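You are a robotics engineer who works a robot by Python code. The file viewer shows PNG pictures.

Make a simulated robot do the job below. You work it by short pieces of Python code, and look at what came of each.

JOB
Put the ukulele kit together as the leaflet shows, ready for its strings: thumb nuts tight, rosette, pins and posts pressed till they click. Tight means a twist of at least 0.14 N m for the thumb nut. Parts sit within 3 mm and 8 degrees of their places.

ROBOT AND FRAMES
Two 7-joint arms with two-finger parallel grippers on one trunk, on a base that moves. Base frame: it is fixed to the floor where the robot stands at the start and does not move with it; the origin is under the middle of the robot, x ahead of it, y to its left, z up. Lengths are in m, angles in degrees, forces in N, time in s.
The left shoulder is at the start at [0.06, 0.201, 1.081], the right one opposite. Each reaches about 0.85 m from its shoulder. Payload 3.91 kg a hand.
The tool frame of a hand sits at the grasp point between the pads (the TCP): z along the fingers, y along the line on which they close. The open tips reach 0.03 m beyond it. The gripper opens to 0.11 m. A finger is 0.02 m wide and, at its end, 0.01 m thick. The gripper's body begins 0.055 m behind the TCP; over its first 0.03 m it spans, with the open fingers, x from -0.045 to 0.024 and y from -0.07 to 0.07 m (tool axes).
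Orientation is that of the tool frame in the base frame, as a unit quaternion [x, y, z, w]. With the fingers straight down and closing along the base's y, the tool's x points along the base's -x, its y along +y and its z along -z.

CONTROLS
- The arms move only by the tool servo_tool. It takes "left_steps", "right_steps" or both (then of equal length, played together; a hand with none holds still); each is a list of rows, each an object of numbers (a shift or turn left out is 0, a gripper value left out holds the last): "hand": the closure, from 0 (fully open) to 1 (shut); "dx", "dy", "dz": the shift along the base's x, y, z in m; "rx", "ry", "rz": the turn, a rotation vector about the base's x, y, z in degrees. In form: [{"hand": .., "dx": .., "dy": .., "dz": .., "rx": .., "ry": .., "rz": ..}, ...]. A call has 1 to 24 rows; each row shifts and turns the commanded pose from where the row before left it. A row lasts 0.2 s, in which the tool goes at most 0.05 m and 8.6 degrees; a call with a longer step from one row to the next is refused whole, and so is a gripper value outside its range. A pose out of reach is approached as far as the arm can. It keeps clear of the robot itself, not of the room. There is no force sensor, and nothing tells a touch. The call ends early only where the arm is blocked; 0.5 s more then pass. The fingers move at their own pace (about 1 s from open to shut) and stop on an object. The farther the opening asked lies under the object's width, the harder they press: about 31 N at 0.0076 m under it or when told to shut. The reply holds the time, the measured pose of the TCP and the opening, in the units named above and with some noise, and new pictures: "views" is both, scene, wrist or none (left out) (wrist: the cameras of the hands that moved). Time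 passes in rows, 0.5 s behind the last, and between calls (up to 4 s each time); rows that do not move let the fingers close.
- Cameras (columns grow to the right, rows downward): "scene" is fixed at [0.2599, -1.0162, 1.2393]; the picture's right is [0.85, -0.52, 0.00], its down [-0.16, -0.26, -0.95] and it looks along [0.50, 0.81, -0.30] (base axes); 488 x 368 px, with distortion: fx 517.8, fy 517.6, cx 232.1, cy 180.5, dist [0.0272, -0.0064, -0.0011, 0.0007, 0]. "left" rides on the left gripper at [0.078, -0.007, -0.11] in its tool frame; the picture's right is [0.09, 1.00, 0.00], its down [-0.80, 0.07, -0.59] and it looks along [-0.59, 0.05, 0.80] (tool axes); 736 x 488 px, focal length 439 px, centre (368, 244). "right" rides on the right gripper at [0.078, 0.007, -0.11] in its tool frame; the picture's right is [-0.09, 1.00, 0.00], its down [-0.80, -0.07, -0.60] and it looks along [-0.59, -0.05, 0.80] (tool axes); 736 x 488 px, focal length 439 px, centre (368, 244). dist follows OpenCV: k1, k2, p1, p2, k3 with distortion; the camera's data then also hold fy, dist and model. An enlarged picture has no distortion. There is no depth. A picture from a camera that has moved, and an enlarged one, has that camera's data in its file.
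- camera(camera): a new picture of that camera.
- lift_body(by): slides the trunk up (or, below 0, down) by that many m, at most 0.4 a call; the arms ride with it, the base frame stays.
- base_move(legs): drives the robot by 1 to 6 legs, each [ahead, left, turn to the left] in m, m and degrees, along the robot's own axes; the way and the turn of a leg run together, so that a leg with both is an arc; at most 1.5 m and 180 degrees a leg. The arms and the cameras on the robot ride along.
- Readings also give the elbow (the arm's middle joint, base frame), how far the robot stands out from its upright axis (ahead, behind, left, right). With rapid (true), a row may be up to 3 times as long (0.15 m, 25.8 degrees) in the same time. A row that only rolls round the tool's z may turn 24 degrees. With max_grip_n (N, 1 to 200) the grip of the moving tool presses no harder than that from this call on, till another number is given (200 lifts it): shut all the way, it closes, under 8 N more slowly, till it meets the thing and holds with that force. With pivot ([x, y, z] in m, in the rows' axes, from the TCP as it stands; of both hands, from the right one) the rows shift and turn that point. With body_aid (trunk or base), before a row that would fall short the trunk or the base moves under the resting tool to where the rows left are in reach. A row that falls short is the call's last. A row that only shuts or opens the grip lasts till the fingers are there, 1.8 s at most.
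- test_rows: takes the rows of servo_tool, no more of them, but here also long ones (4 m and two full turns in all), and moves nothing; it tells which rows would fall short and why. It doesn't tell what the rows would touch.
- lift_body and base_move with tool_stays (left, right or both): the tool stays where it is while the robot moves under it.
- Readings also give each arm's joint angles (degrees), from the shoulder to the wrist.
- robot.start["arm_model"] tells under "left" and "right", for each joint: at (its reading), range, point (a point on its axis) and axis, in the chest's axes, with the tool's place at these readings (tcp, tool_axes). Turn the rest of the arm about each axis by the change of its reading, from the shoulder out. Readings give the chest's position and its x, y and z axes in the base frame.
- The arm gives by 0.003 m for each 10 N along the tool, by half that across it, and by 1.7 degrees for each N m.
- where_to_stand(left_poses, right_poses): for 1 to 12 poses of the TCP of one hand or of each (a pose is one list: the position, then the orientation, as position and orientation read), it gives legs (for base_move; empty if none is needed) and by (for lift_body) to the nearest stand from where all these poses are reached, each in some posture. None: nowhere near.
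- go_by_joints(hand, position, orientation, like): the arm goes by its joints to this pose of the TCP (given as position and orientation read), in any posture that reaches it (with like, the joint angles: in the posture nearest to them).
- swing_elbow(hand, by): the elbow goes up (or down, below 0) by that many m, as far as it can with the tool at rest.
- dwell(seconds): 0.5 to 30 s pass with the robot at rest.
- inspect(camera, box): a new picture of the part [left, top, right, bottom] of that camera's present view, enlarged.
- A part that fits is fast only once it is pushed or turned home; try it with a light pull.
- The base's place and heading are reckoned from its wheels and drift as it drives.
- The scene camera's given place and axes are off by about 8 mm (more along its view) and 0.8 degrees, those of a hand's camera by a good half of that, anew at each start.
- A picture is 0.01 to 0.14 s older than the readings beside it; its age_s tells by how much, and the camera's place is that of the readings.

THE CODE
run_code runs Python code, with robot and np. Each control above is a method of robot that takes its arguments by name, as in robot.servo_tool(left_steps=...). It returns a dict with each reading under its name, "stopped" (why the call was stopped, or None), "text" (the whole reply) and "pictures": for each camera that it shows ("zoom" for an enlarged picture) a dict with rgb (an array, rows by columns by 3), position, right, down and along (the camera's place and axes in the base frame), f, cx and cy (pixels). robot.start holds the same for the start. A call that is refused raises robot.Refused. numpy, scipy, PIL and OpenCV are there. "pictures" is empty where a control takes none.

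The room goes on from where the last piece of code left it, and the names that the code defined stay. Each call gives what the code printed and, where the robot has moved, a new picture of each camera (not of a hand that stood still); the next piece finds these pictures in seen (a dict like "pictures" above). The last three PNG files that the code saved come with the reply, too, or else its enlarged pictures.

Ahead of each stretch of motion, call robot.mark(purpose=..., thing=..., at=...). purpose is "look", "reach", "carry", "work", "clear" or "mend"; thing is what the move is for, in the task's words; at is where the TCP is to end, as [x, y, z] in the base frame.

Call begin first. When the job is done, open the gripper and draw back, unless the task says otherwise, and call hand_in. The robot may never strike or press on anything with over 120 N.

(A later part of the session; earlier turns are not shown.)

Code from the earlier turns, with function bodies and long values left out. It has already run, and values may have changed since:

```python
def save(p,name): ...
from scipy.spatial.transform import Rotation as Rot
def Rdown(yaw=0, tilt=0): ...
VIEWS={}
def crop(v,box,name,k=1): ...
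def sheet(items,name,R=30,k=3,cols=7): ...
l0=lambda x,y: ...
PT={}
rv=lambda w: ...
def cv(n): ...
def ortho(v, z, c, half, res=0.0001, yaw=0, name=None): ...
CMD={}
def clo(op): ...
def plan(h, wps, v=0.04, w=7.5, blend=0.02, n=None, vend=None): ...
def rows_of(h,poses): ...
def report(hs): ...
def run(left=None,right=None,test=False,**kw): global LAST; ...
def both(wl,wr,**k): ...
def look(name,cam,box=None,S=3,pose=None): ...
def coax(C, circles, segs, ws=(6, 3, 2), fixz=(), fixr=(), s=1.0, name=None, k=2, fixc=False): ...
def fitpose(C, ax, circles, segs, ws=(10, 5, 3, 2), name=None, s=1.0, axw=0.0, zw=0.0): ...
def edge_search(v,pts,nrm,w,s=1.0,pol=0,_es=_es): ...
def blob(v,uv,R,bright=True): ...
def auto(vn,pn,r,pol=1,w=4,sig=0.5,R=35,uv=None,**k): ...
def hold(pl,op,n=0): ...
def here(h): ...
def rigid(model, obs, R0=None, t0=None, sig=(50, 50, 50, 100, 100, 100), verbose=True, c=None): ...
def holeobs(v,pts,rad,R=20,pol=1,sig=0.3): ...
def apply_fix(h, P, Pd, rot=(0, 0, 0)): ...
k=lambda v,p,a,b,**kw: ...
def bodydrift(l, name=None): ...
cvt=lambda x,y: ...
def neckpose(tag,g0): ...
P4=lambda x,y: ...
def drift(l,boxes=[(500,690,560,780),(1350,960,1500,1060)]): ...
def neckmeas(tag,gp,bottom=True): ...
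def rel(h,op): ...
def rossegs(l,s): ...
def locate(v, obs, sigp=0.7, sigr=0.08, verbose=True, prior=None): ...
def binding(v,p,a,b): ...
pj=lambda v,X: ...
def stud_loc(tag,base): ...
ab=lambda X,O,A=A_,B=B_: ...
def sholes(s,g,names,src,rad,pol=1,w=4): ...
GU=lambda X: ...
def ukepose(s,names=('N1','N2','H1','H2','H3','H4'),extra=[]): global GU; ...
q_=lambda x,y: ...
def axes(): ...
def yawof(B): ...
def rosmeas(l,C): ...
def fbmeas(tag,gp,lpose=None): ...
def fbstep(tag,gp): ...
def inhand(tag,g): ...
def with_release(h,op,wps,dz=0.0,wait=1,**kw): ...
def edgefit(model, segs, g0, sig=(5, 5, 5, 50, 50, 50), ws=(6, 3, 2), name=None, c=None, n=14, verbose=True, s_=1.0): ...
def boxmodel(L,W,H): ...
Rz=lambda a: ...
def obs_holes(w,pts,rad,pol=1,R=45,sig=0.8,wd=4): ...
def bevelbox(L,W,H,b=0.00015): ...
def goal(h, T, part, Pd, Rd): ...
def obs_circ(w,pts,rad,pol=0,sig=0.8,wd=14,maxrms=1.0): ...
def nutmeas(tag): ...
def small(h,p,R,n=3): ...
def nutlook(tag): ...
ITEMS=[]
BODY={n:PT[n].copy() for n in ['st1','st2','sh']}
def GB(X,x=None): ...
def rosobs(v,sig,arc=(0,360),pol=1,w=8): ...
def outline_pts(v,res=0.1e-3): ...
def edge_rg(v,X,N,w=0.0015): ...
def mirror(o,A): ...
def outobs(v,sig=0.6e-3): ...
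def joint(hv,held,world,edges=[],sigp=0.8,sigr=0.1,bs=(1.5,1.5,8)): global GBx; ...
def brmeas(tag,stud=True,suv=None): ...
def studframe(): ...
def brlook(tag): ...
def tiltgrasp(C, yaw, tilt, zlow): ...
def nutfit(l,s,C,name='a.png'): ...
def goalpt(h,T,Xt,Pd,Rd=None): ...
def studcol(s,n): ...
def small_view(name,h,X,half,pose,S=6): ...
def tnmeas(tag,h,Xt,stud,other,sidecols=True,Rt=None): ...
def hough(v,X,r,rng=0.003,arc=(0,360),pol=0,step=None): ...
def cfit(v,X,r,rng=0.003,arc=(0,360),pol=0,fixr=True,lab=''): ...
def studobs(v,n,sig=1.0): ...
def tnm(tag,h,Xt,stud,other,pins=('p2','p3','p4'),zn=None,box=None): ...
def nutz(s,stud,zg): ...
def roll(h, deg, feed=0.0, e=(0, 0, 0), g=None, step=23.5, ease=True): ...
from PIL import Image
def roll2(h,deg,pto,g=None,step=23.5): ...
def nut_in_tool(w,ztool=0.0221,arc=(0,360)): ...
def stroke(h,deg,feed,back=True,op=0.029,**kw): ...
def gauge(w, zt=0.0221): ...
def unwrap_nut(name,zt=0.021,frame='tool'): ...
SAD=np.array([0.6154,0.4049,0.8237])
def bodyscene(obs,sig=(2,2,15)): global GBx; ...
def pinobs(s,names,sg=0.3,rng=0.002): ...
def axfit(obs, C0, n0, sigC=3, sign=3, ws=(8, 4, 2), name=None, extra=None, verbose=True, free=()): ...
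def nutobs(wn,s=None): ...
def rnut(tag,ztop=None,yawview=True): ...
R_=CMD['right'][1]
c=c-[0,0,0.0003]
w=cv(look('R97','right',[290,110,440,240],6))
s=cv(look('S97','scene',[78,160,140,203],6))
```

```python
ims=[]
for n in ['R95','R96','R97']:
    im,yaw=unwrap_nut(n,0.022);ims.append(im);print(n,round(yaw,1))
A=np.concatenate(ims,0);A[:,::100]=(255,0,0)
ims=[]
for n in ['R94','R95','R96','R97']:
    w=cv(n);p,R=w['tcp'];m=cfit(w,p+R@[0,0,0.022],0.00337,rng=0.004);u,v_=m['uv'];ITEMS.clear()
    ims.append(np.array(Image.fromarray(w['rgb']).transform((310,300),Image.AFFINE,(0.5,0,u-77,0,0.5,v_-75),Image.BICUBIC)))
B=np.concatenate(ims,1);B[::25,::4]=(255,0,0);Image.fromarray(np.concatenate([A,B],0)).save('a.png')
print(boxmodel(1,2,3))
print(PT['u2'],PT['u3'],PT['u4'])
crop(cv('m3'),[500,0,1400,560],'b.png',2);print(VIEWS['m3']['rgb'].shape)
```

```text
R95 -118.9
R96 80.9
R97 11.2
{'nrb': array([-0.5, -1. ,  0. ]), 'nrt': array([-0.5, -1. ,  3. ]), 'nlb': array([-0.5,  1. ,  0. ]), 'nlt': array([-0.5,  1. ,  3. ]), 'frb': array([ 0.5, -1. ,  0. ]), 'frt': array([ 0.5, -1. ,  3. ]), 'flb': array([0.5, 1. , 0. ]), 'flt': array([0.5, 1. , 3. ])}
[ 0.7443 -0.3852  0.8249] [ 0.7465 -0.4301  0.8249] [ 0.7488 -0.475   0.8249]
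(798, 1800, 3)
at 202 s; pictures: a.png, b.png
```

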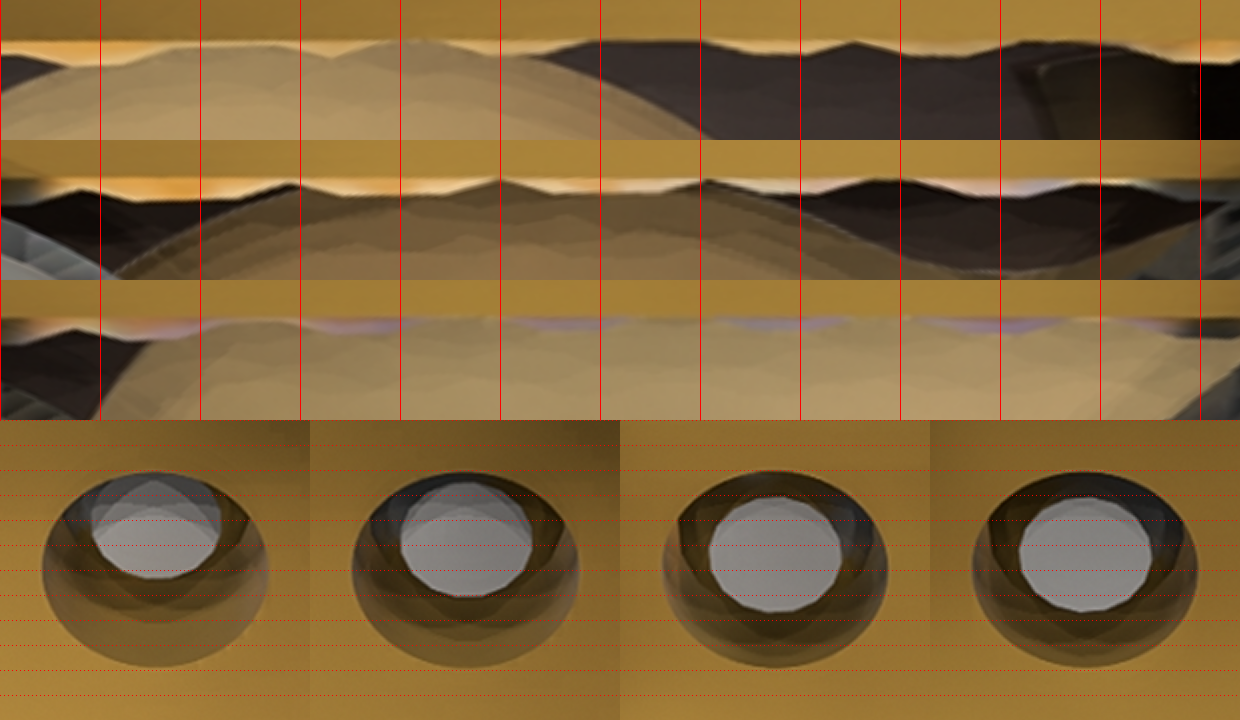

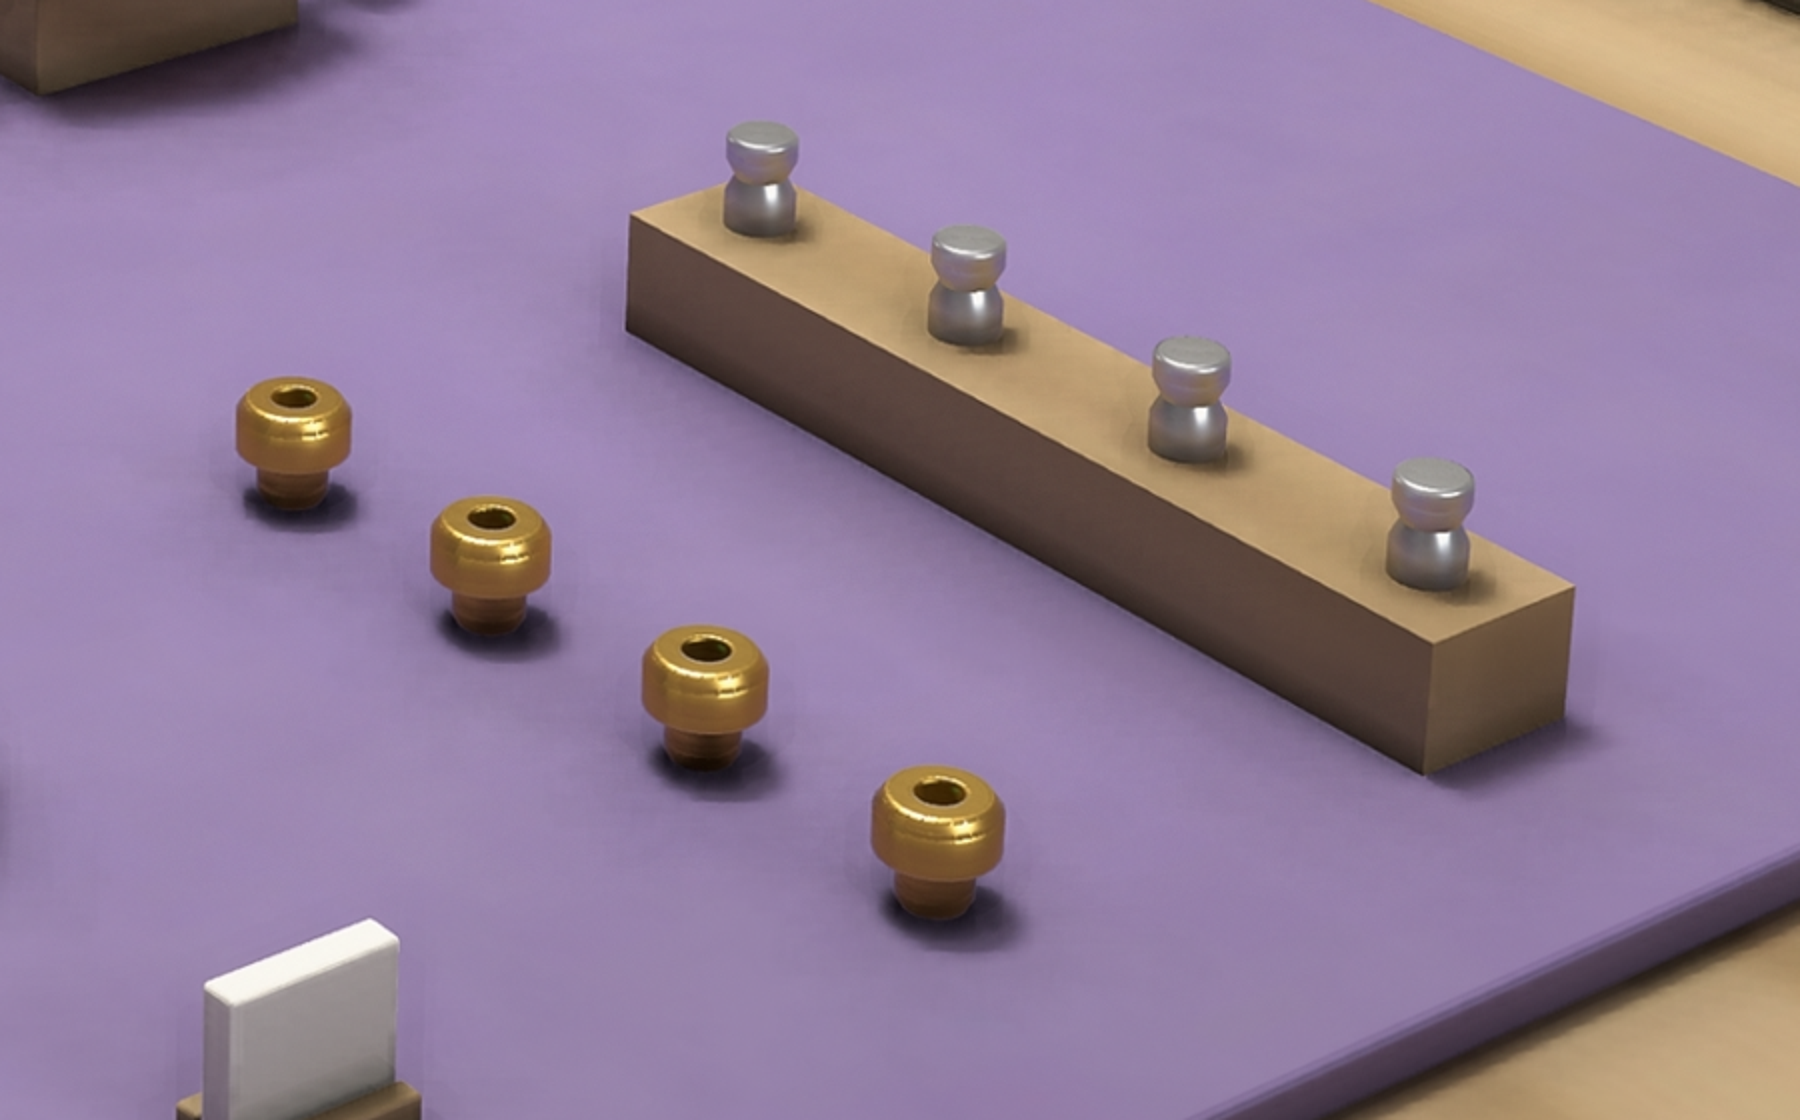

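```python
U=[2*PT['u2']-PT['u3'],PT['u2'],PT['u3'],PT['u4']];RB=Rdown(5)
c=CMD['right'][0].copy();hov=U[0]+[0.0015,-0.0003,0.0307+0.012+0.002]
pl0,pl=with_release('right',0.030,[(c+[0,0,0.028],None,None),(np.array([0.735,-0.27,0.925]),RB,None),(hov+[0,0,0.015],RB,None),(hov,RB,None)])
run(right=pl0+pl,test=True)
robot.mark(purpose='clear',thing='thumb nut',at=[float(x) for x in c+[0,0,0.028]])
run(right=pl0)
robot.mark(purpose='reach',thing='bushing',at=[float(x) for x in hov])
run(right=pl)
w=cv(look('L98','left',[230,20,500,270],4));s=cv(look('S98','scene',[50,155,150,205],6))
SM=bevelbox(0.052,0.004,0.015,0.0001)
segs=[(w,'nlt','flt',.08,.92,0,1),(w,'nrt','frt',.08,.92,0,1),(w,'frt','flt',.25,.75,0,1),(w,'nrt','nlt',.25,.75,0,.5),(w,'nrb','nlb',.25,.75,0,.5),(s,'nlt','flt',.05,.3,0,1),(s,'nlt','flt',.75,.95,0,1),(s,'nlt','nlb',.1,.6,0,1),(s,'frt','frb',.1,.6,0,1)]
Rs,ts=edgefit(SM,segs,(Rz(3.1).as_matrix() if hasattr(Rz(3.1),'as_matrix') else Rz(3.1),SAD-[0,0,0.015]),sig=(3,3,3,5,5,30),ws=(10,5,3),name='a.png')
p,R=w['tcp'];print('tcp',p,(p-CMD['left'][0])*1000,'saddle top in tool',(R.T@(ts+[0,0,0.015]-p)*1000).round(2),np.degrees(Rot.from_matrix(R.T@Rs*1).as_rotvec()).round(2),np.degrees(np.arctan2(-R[1,0],-R[0,0])))
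crop(s,[0,0,600,300],'b.png',3)
```

```text
17 every row is in reach
t 202.9 right [0.6763, 0.1457, 0.9082] read-cmd mm [-1.5 -0.7 -1.4] deg [-0.1  -0.13 -0.09] open 0.0296 q [-41.4, 64.9, -0.4, 74.2, -18.0, 55.5, 42.2]
t 207.1 right [0.7416, -0.3404, 0.8666] read-cmd mm [-1.9  0.1 -3. ] deg [ 0.01 -0.23  0.16] open 0.0296 q [11.6, 44.7, -7.6, 86.9, -19.9, 44.2, -8.2]
t [0.6156 0.405  0.8093] rot [-0.    0.08  3.08] sd [0.1  0.1  0.17 4.99 3.63 4.11] [-1.9, 0.7, 0.1, 0.7, -0.6, 0.2, -0.0, -0.3, 0.4]
tcp [0.6143 0.4055 0.864 ] [-2.6088  1.559  -0.3905] saddle top in tool [-1.24 -0.63 39.74] [  -0.07 -179.9    -0.21] 3.0378272131355453
at 207 s; pictures: scene, right, a.png, b.png
```

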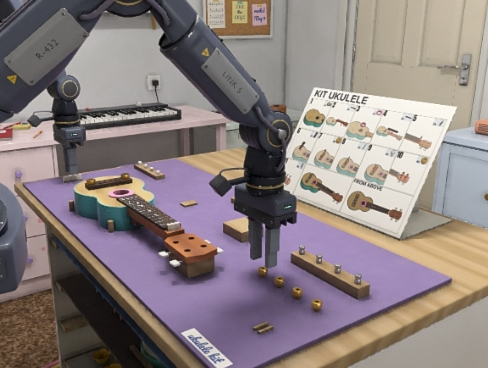

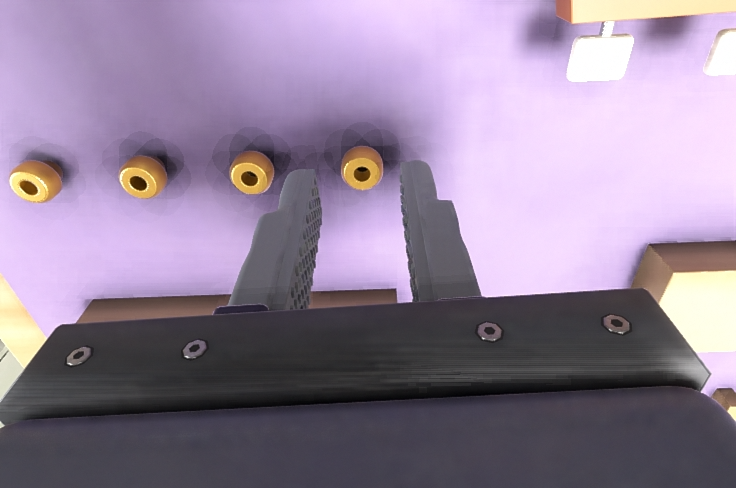

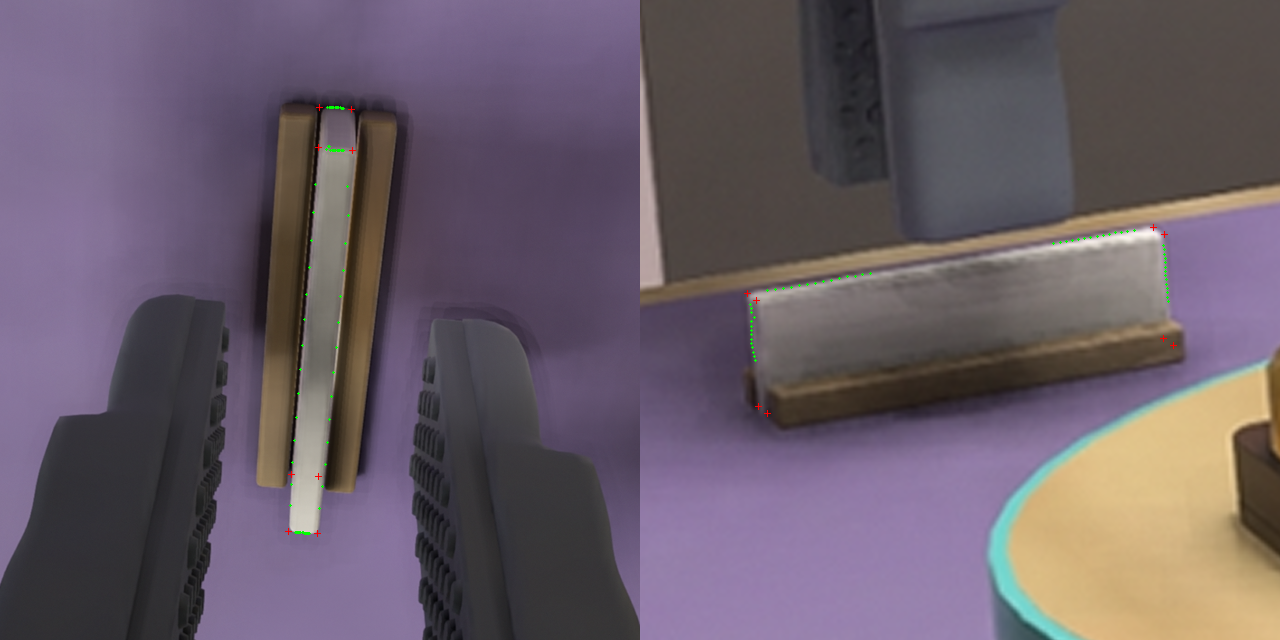

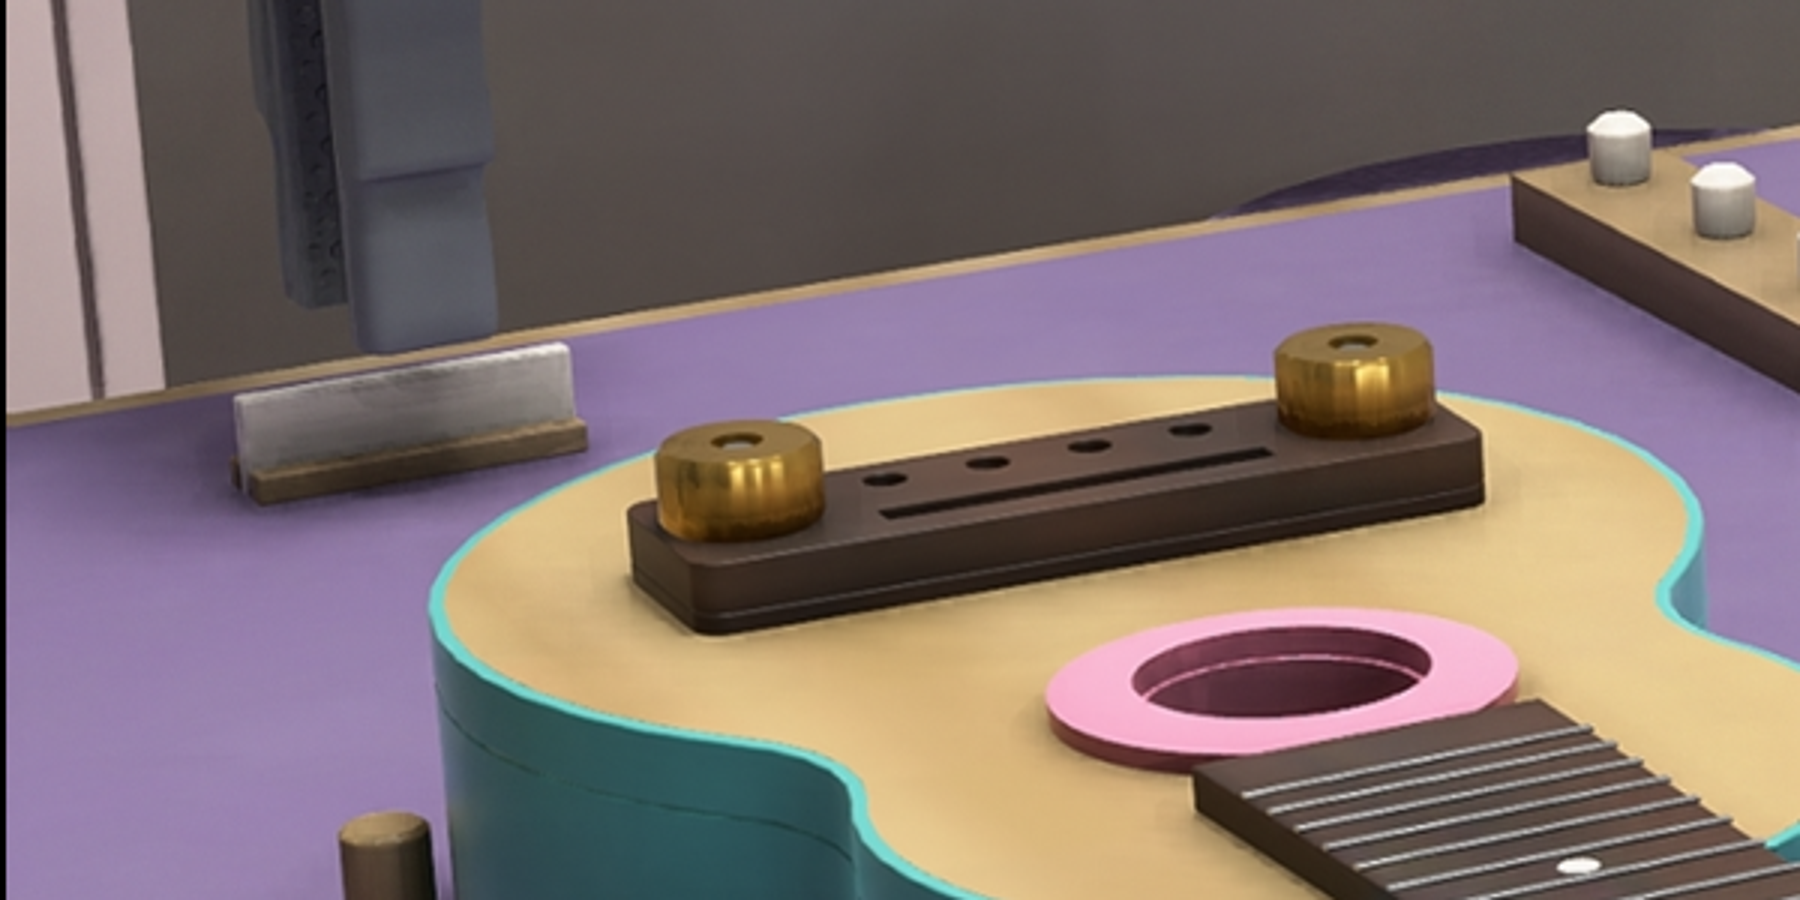

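```python
s=cv('S98');ob=[rosobs(s,0.3,w=6)]+pinobs(s,['p1','p2','p3','p4']);bodyscene(ob);ITEMS.clear()
def bframe():
    P=np.array([GB(BODY['p%d'%i]) for i in (1,2,3,4)]);A=P[3]-P[0];A[2]=0;A/=np.linalg.norm(A);B=np.array([-A[1],A[0],0]);return P.mean(0)-0.008*B,A,B
O,A,B=bframe();yb=np.degrees(np.arctan2(A[1],A[0]));SL=O-0.007*B;print(SL,yb)
c=CMD['left'][0].copy();g=c+[0.0012,-0.0005,-0.0157]
robot.mark(purpose='reach',thing='saddle',at=[float(x) for x in g])
pl=plan('left',[(c+[0.0012,-0.0005,-0.004],None,0.016),(g,None,0.016)],v=0.012,blend=0.003)
run(left=pl)
w=cv(look('L99','left',[230,20,500,300],4));s=cv(look('S99','scene',[50,155,150,205],6))
segs=[(w,'nlt','flt',.08,.92,0,1),(w,'nrt','frt',.08,.92,0,1),(w,'frt','flt',.25,.75,0,1),(w,'nrt','nlt',.25,.75,0,.5),(w,'nrb','nlb',.25,.75,0,.5),(s,'nlt','flt',.05,.2,0,1),(s,'nlt','flt',.8,.95,0,1),(s,'nlt','nlb',.1,.6,0,1),(s,'frt','frb',.1,.6,0,1)]
Rs,ts=edgefit(SM,segs,(Rs,ts),sig=(3,3,3,5,5,30),ws=(10,5,3),name='a.png')
p,R=w['tcp'];print('tcp',p,(p-CMD['left'][0])*1000,'saddle top in tool',(R.T@(ts+[0,0,0.015]-p)*1000).round(2))
```

```text
body [  0.68   0.02 -25.99] sd [0.08 0.17 1.47] [ 0.3  1.6  0.5 -0.5  0.1 -0.6 -0.5 -0.4 -0.4 -0.2]
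[0.6351 0.1385 0.8735] 0.9755141844197251
t 208.2 left [0.6167, 0.4046, 0.8468] read-cmd mm [-1.4  1.2 -1.9] deg [ 0.11  0.   -0.12] open 0.0161 q [25.5, 33.8, -8.4, 107.6, -25.0, 30.4, -8.1]
t [0.6159 0.404  0.8092] rot [0.01 0.38 2.19] sd [0.11 0.1  0.18 4.99 3.33 4.2 ] [-1.6, 0.8, -0.2, 0.7, 0.2, -0.1, 1.5, 1.0, 1.8]
tcp [0.6167 0.4043 0.847 ] [-1.3855  0.851  -1.7333] saddle top in tool [ 0.78 -0.27 22.79]
at 208 s; pictures: scene, left, a.png
```

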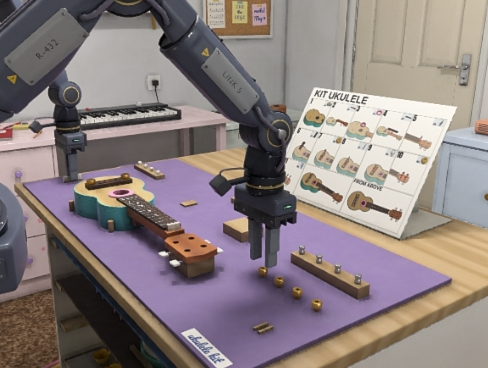

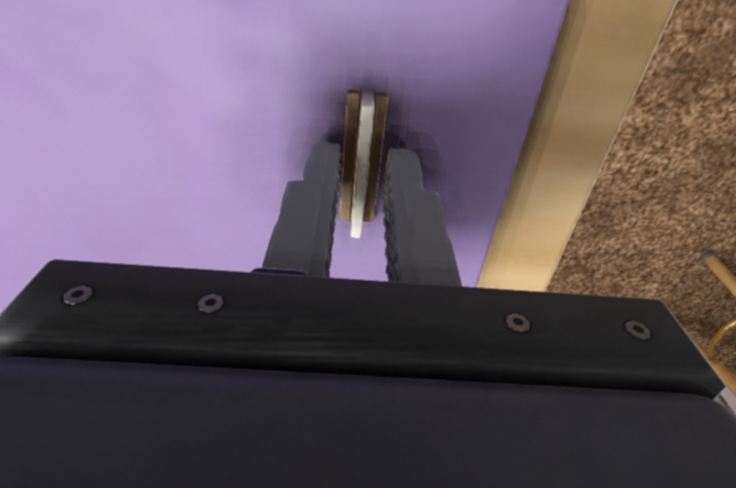

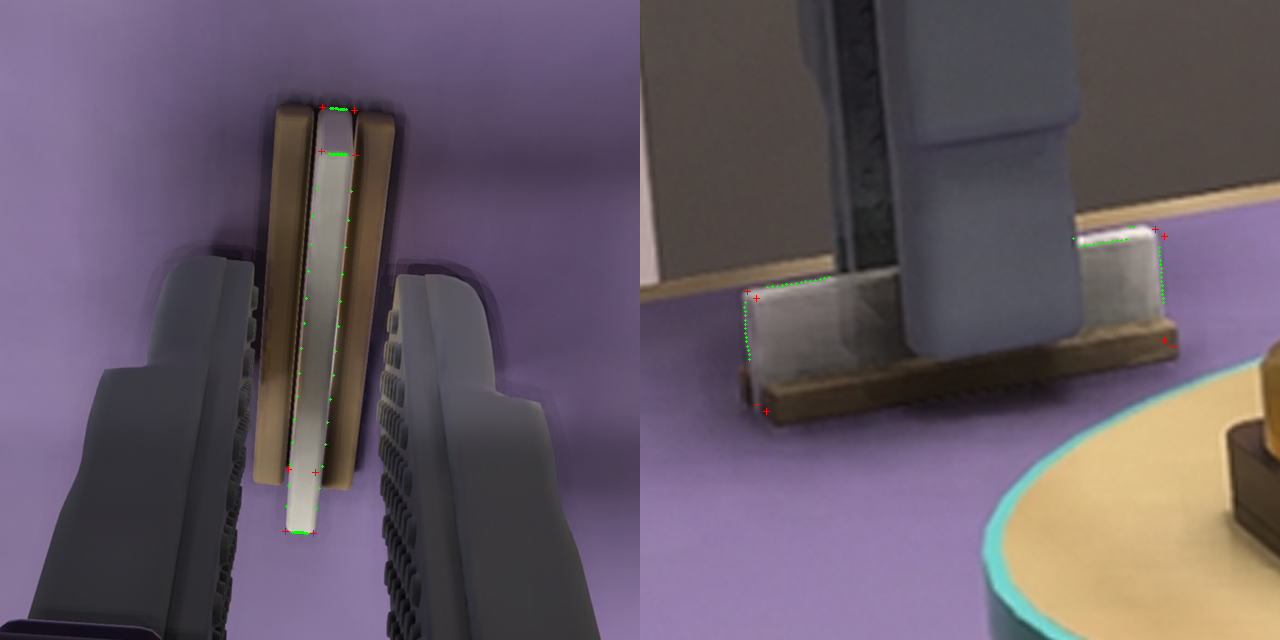

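```python
c=CMD['left'][0].copy();R_=CMD['left'][1];g=c+[-0.0003,-0.0002,0.0013]
run(left=[(g,R_,clo(0.016)),(g,R_,clo(0.016)),(g,R_,1.0)])
XS=np.array([0.0004,0,0.0240]);RSl=Rdown(yb)
hov=SL+[0,0,0.004+0.015]-RSl.apply(XS)+[0.002,-0.0012,0.0008]
pl=plan('left',[(g+[0,0,0.03],None,None),(np.array([0.622,0.32,0.93]),RSl,None),(hov+[0,0.01,0.02],RSl,None),(hov,RSl,None)])
run(left=pl,test=True)
robot.mark(purpose='carry',thing='saddle',at=[float(x) for x in hov])
run(left=pl)
w=cv(look('L100','left',[100,0,600,290],2));save(w,'a.png')
wn=cv(look('L100n','left',[280,30,460,280],5,pose='L100'));save(wn,'c.png')
s=cv(look('S100','scene',[78,160,140,203],6));crop(s,[0,0,372,258],'b.png',3)
```

```text
t 209.3 left [0.6151, 0.4037, 0.8484] read-cmd mm [-2.7  0.5 -1.6] deg [ 0.11  0.   -0.12] open 0.0031 q [25.4, 33.5, -8.4, 107.9, -25.0, 30.5, -8.1]
10 every row is in reach
t 211.8 left [0.6354, 0.1377, 0.9154] read-cmd mm [-2.1  0.4 -1.9] deg [-0.23 -0.    0.4 ] open 0.0031 q [-13.8, 34.0, -2.8, 114.8, -29.2, 39.0, 36.8]
at 212 s; pictures: scene, left, a.png, c.png, b.png
```

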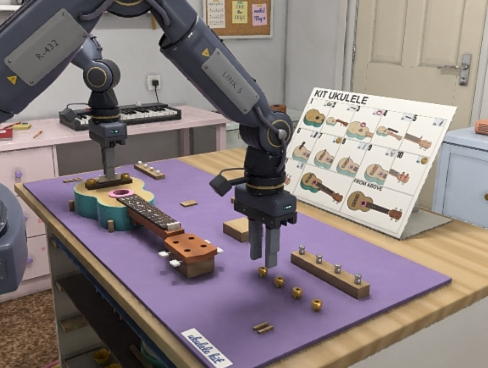

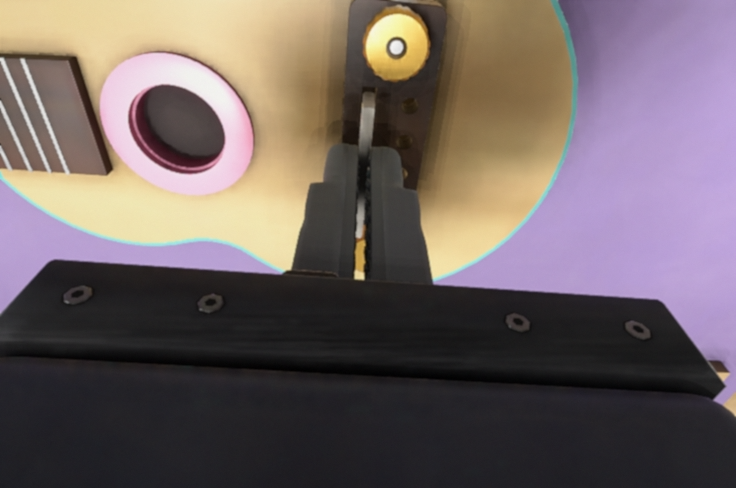

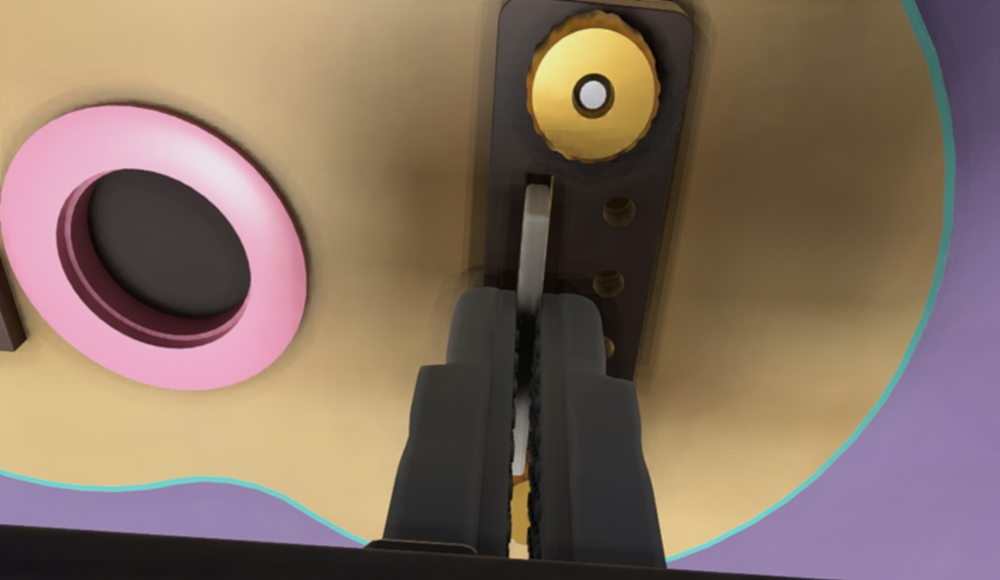

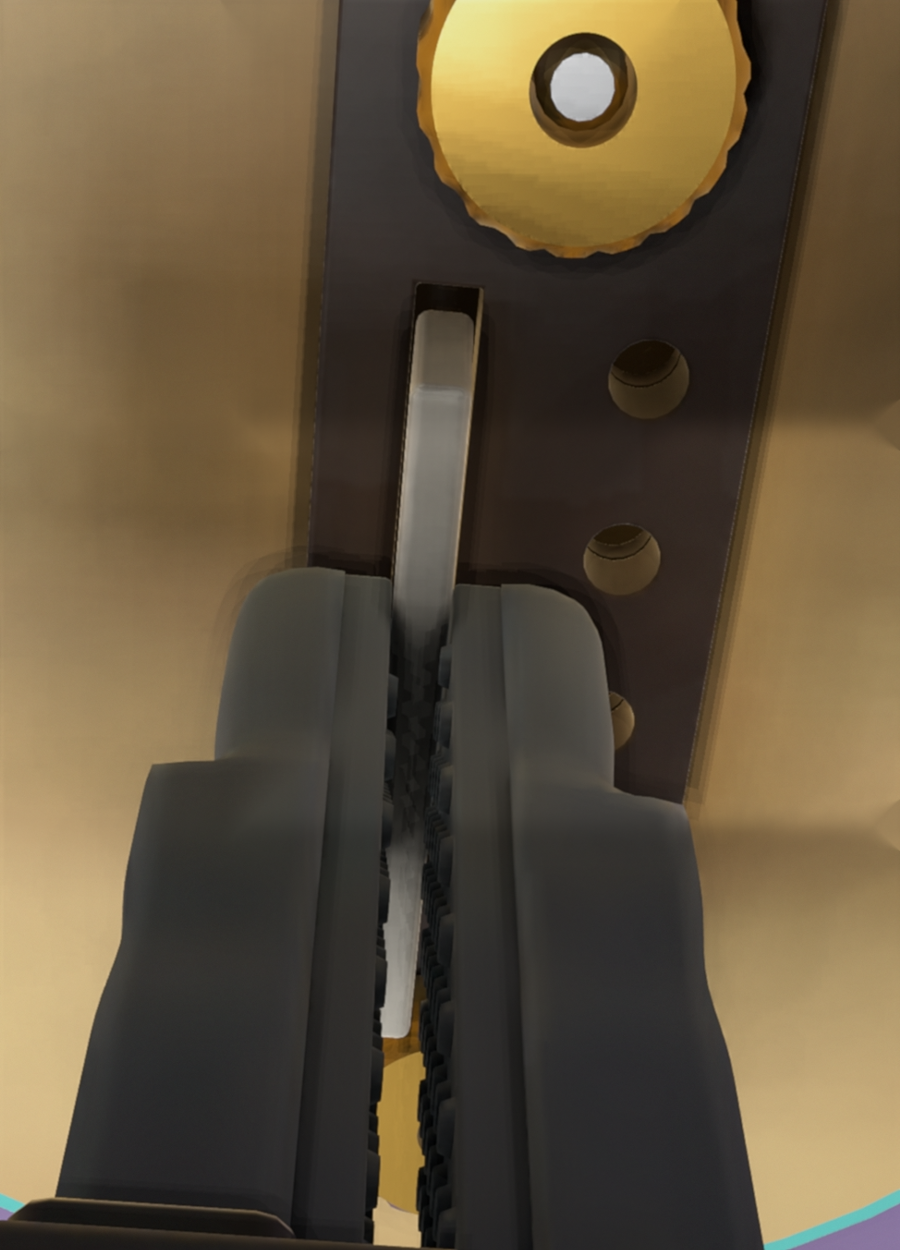

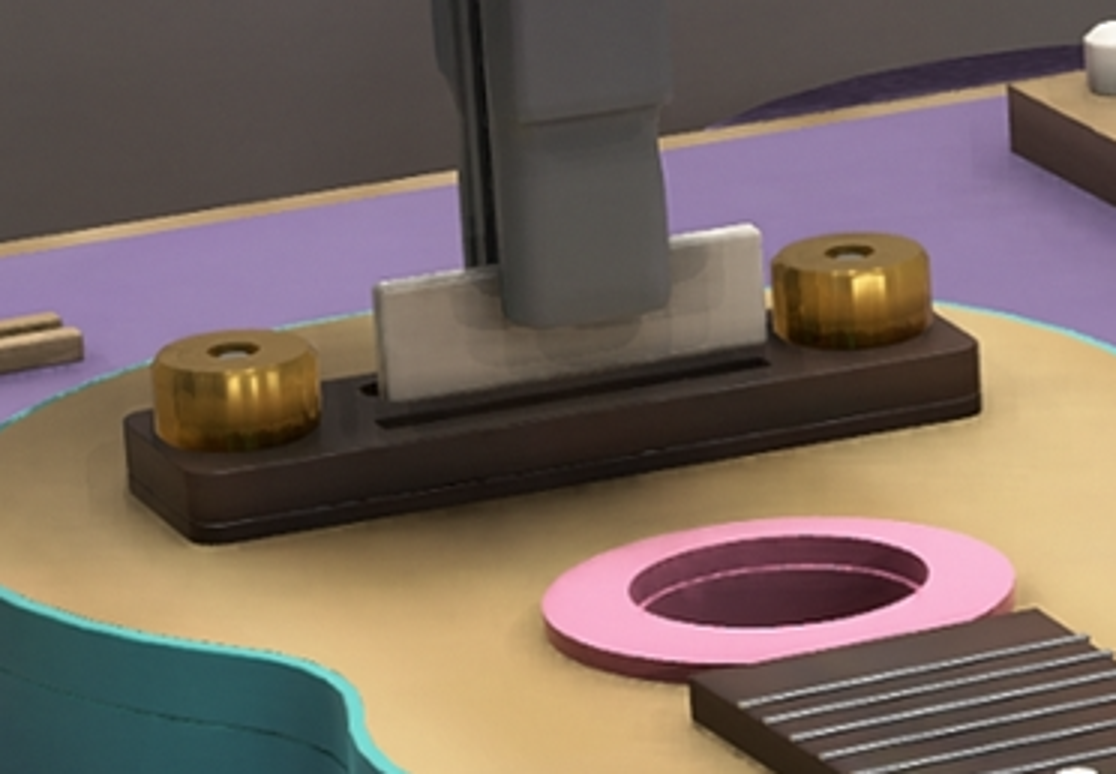

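```python
def sadm(tag,slot=True):
    global Rs,ts,SLR,SLt
    w=cv('L'+tag);wn=cv('L'+tag+'n');s=cv('S'+tag)
    T=joint('L'+tag,[],[rosobs(s,0.4,w=4),rosobs(w,1.0,w=8)]+[(wn,BODY['st1'],cfit(wn,GB(BODY['st1']),0.002,rng=0.002,pol=-1,lab='st1')['uv'],1.5)],outobs(w),bs=(0.4,0.4,3))
    w=cv('L'+tag);wn=cv('L'+tag+'n')
    for n in ['p1','p2']:
        m=cfit(wn,GB(BODY[n]),0.00295,rng=0.002,pol=-1,fixr=False,lab=n);print(n,((m['C']-GB(BODY[n]))*1000).round(2),round(m['r']*1000,2))
    O,A,B=bframe();yb=np.degrees(np.arctan2(A[1],A[0]));SL=O-0.007*B;R0=Rot.from_euler('z',yb,degrees=True).as_matrix()
    SLR,SLt=R0,SL
    Rt=T[1]@np.diag([-1,1,-1.]);t0=T[0]+T[1]@(XS+[0,0,0.015])
    segs=[(wn,'nlt','flt',.03,.22,-1,1),(wn,'nrt','frt',.03,.22,1,1),(wn,'frt','flt',.45,.8,0,1),(wn,'nrb','nlb',.25,.75,0,1),(wn,'nlt','flt',.85,.97,0,.6),(s,'nlt','flt',.03,.18,0,1),(s,'nlt','flt',.8,.97,0,1),(s,'nlt','nlb',.15,.7,0,1),(s,'frt','frb',.1,.5,0,1),(s,'nrb','frb',.1,.9,0,1)]
    segs=[(a,b,c,d,e,0,g) for a,b,c,d,e,f,g in segs]
    Rs,ts=edgefit(SM,segs,(Rt,t0),sig=(2,1,2,5,20,8),ws=(10,5,3),name='a.png')
    print('saddle in tool',(T[1].T@(ts-T[0])*1000).round(2),'bottom-slot abz',(R0.T@(ts-SL)*1000).round(2),'rot',np.degrees(Rot.from_matrix(R0.T@Rs).as_rotvec()).round(2))
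    sheet(ITEMS,'b.png',R=40,k=3,cols=6);ITEMS.clear()
    return T
T=sadm('100')
wn=cv('L100n');O,A,B=bframe();yb=np.degrees(np.arctan2(A[1],A[0]));SL=O-0.007*B
im=ortho(wn,0.8735,SL-0.018*A,(0.013,0.008),res=0.02e-3,yaw=yb).copy()
im=np.clip((im/255.)**0.6*255,0,255).astype(np.uint8)
for a_ in (-0.0265,): im[::4,int((a_+0.018+0.013)/0.02e-3)]=(255,0,0)
for b_ in (-0.0025,0.0025): im[int((0.008-b_)/0.02e-3),::4]=(255,0,0)
Image.fromarray(im).save('c.png')
```

```text
tcp [0.6352 0.1384 0.9163] corr [-0.63  0.71 -0.2   0.09 -0.64  1.14] tcp-cmd [-2.3   1.1  -0.98] body [  1.     0.2  -28.53] res/sig [0.0, 1.2, 1.5, -0.7, -0.5, -0.2] edges 47 0.31
p1 [-0.46 -0.22  0.  ] 2.93
p2 [-0.43 -0.12  0.  ] 2.93
t [0.6356 0.1382 0.8767] rot [-0.24 -0.78  1.54] sd [0.08 0.09 0.13 4.98 5.45 1.98] [-3.2, 0.7, 0.1, -0.1, -0.1, 0.3, -0.6, -0.1, -1.6, -0.0]
saddle in tool [-0.36 -0.02 39.61] bottom-slot abz [ 0.16 -0.44  3.21] rot [-0.24 -0.78  0.71]
at 212 s; pictures: a.png, b.png, c.png
```

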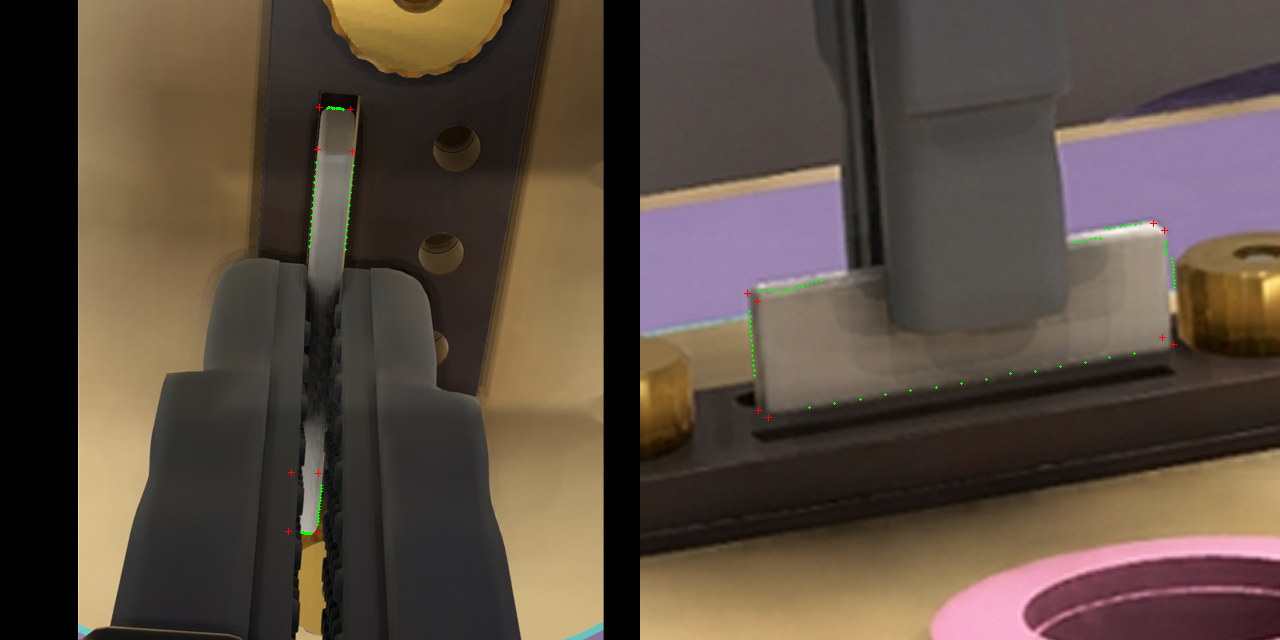

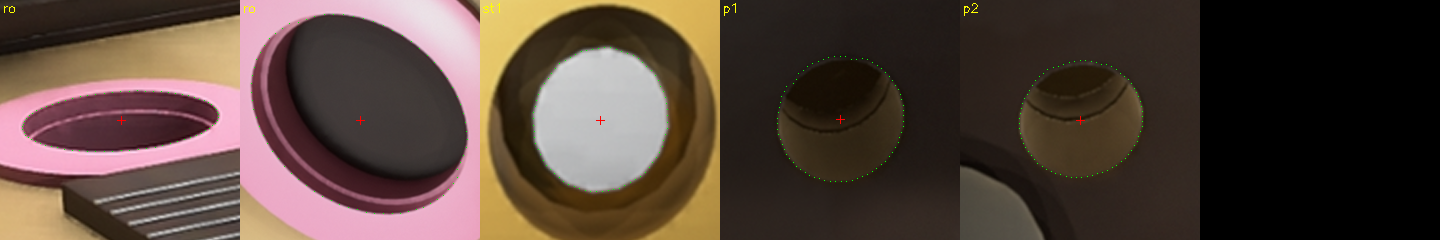

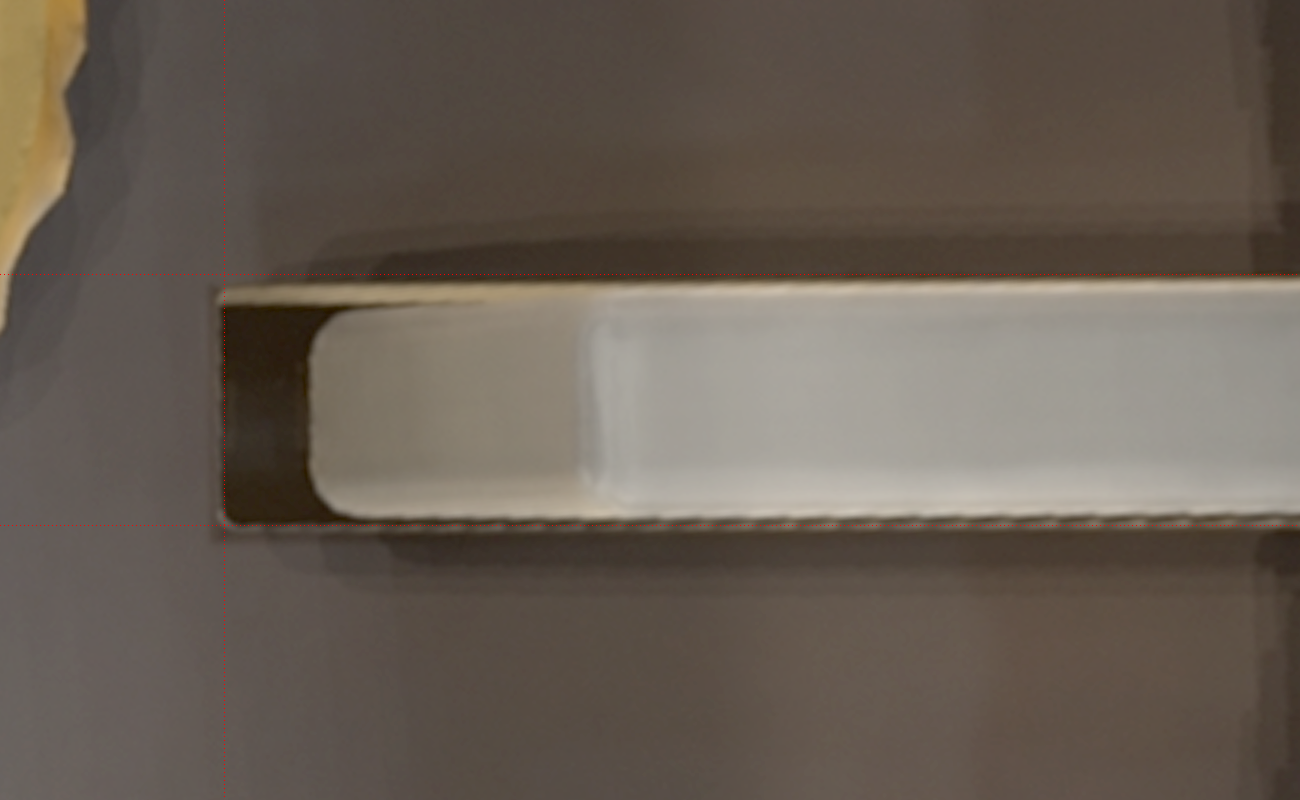

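```python
XS=np.array([-0.00036,0,0.0246])
c=CMD['left'][0].copy();g=c+[-0.0001,0.0002,-0.0052]
robot.mark(purpose='carry',thing='saddle',at=[float(x) for x in g])
run(left=small('left',g,CMD['left'][1],4))
def views(tag):
    look('L'+tag,'left',[100,0,600,290],2);look('L'+tag+'n','left',[280,30,460,280],5,pose='L'+tag);s=cv(look('S'+tag,'scene',[78,160,140,203],6));crop(s,[0,0,372,258],'c.png',3)
views('101');T=sadm('101')
```

```text
t 213.1 left [0.6342, 0.1384, 0.9108] read-cmd mm [-3.2  0.9 -1.3] deg [-0.23  0.11  0.28] open 0.0031 q [-13.7, 34.8, -3.1, 114.9, -29.5, 38.1, 37.0]
tcp [0.6355 0.1385 0.9112] corr [ 0.68  0.21  0.29 -0.42 -0.78  0.95] tcp-cmd [-1.87  0.98 -0.91] body [  1.14   0.35 -29.98] res/sig [-0.2, 0.9, 1.1, -0.7, -0.3, -0.0] edges 45 0.28
p1 [-0.48 -0.23  0.  ] 2.93
p2 [-0.46 -0.13  0.  ] 2.94
t [0.636  0.1383 0.8713] rot [-0.23 -1.33  1.48] sd [0.08 0.09 0.12 4.98 5.32 1.98] [-2.0, 0.9, 0.2, -0.3, -0.1, 0.1, 0.5, -0.1, -1.4, 0.5]
saddle in tool [-0.51 -0.02 39.89] bottom-slot abz [ 0.49 -0.5  -2.2 ] rot [-0.24 -1.33  0.73]
at 213 s; pictures: scene, left, c.png, a.png, b.png
```

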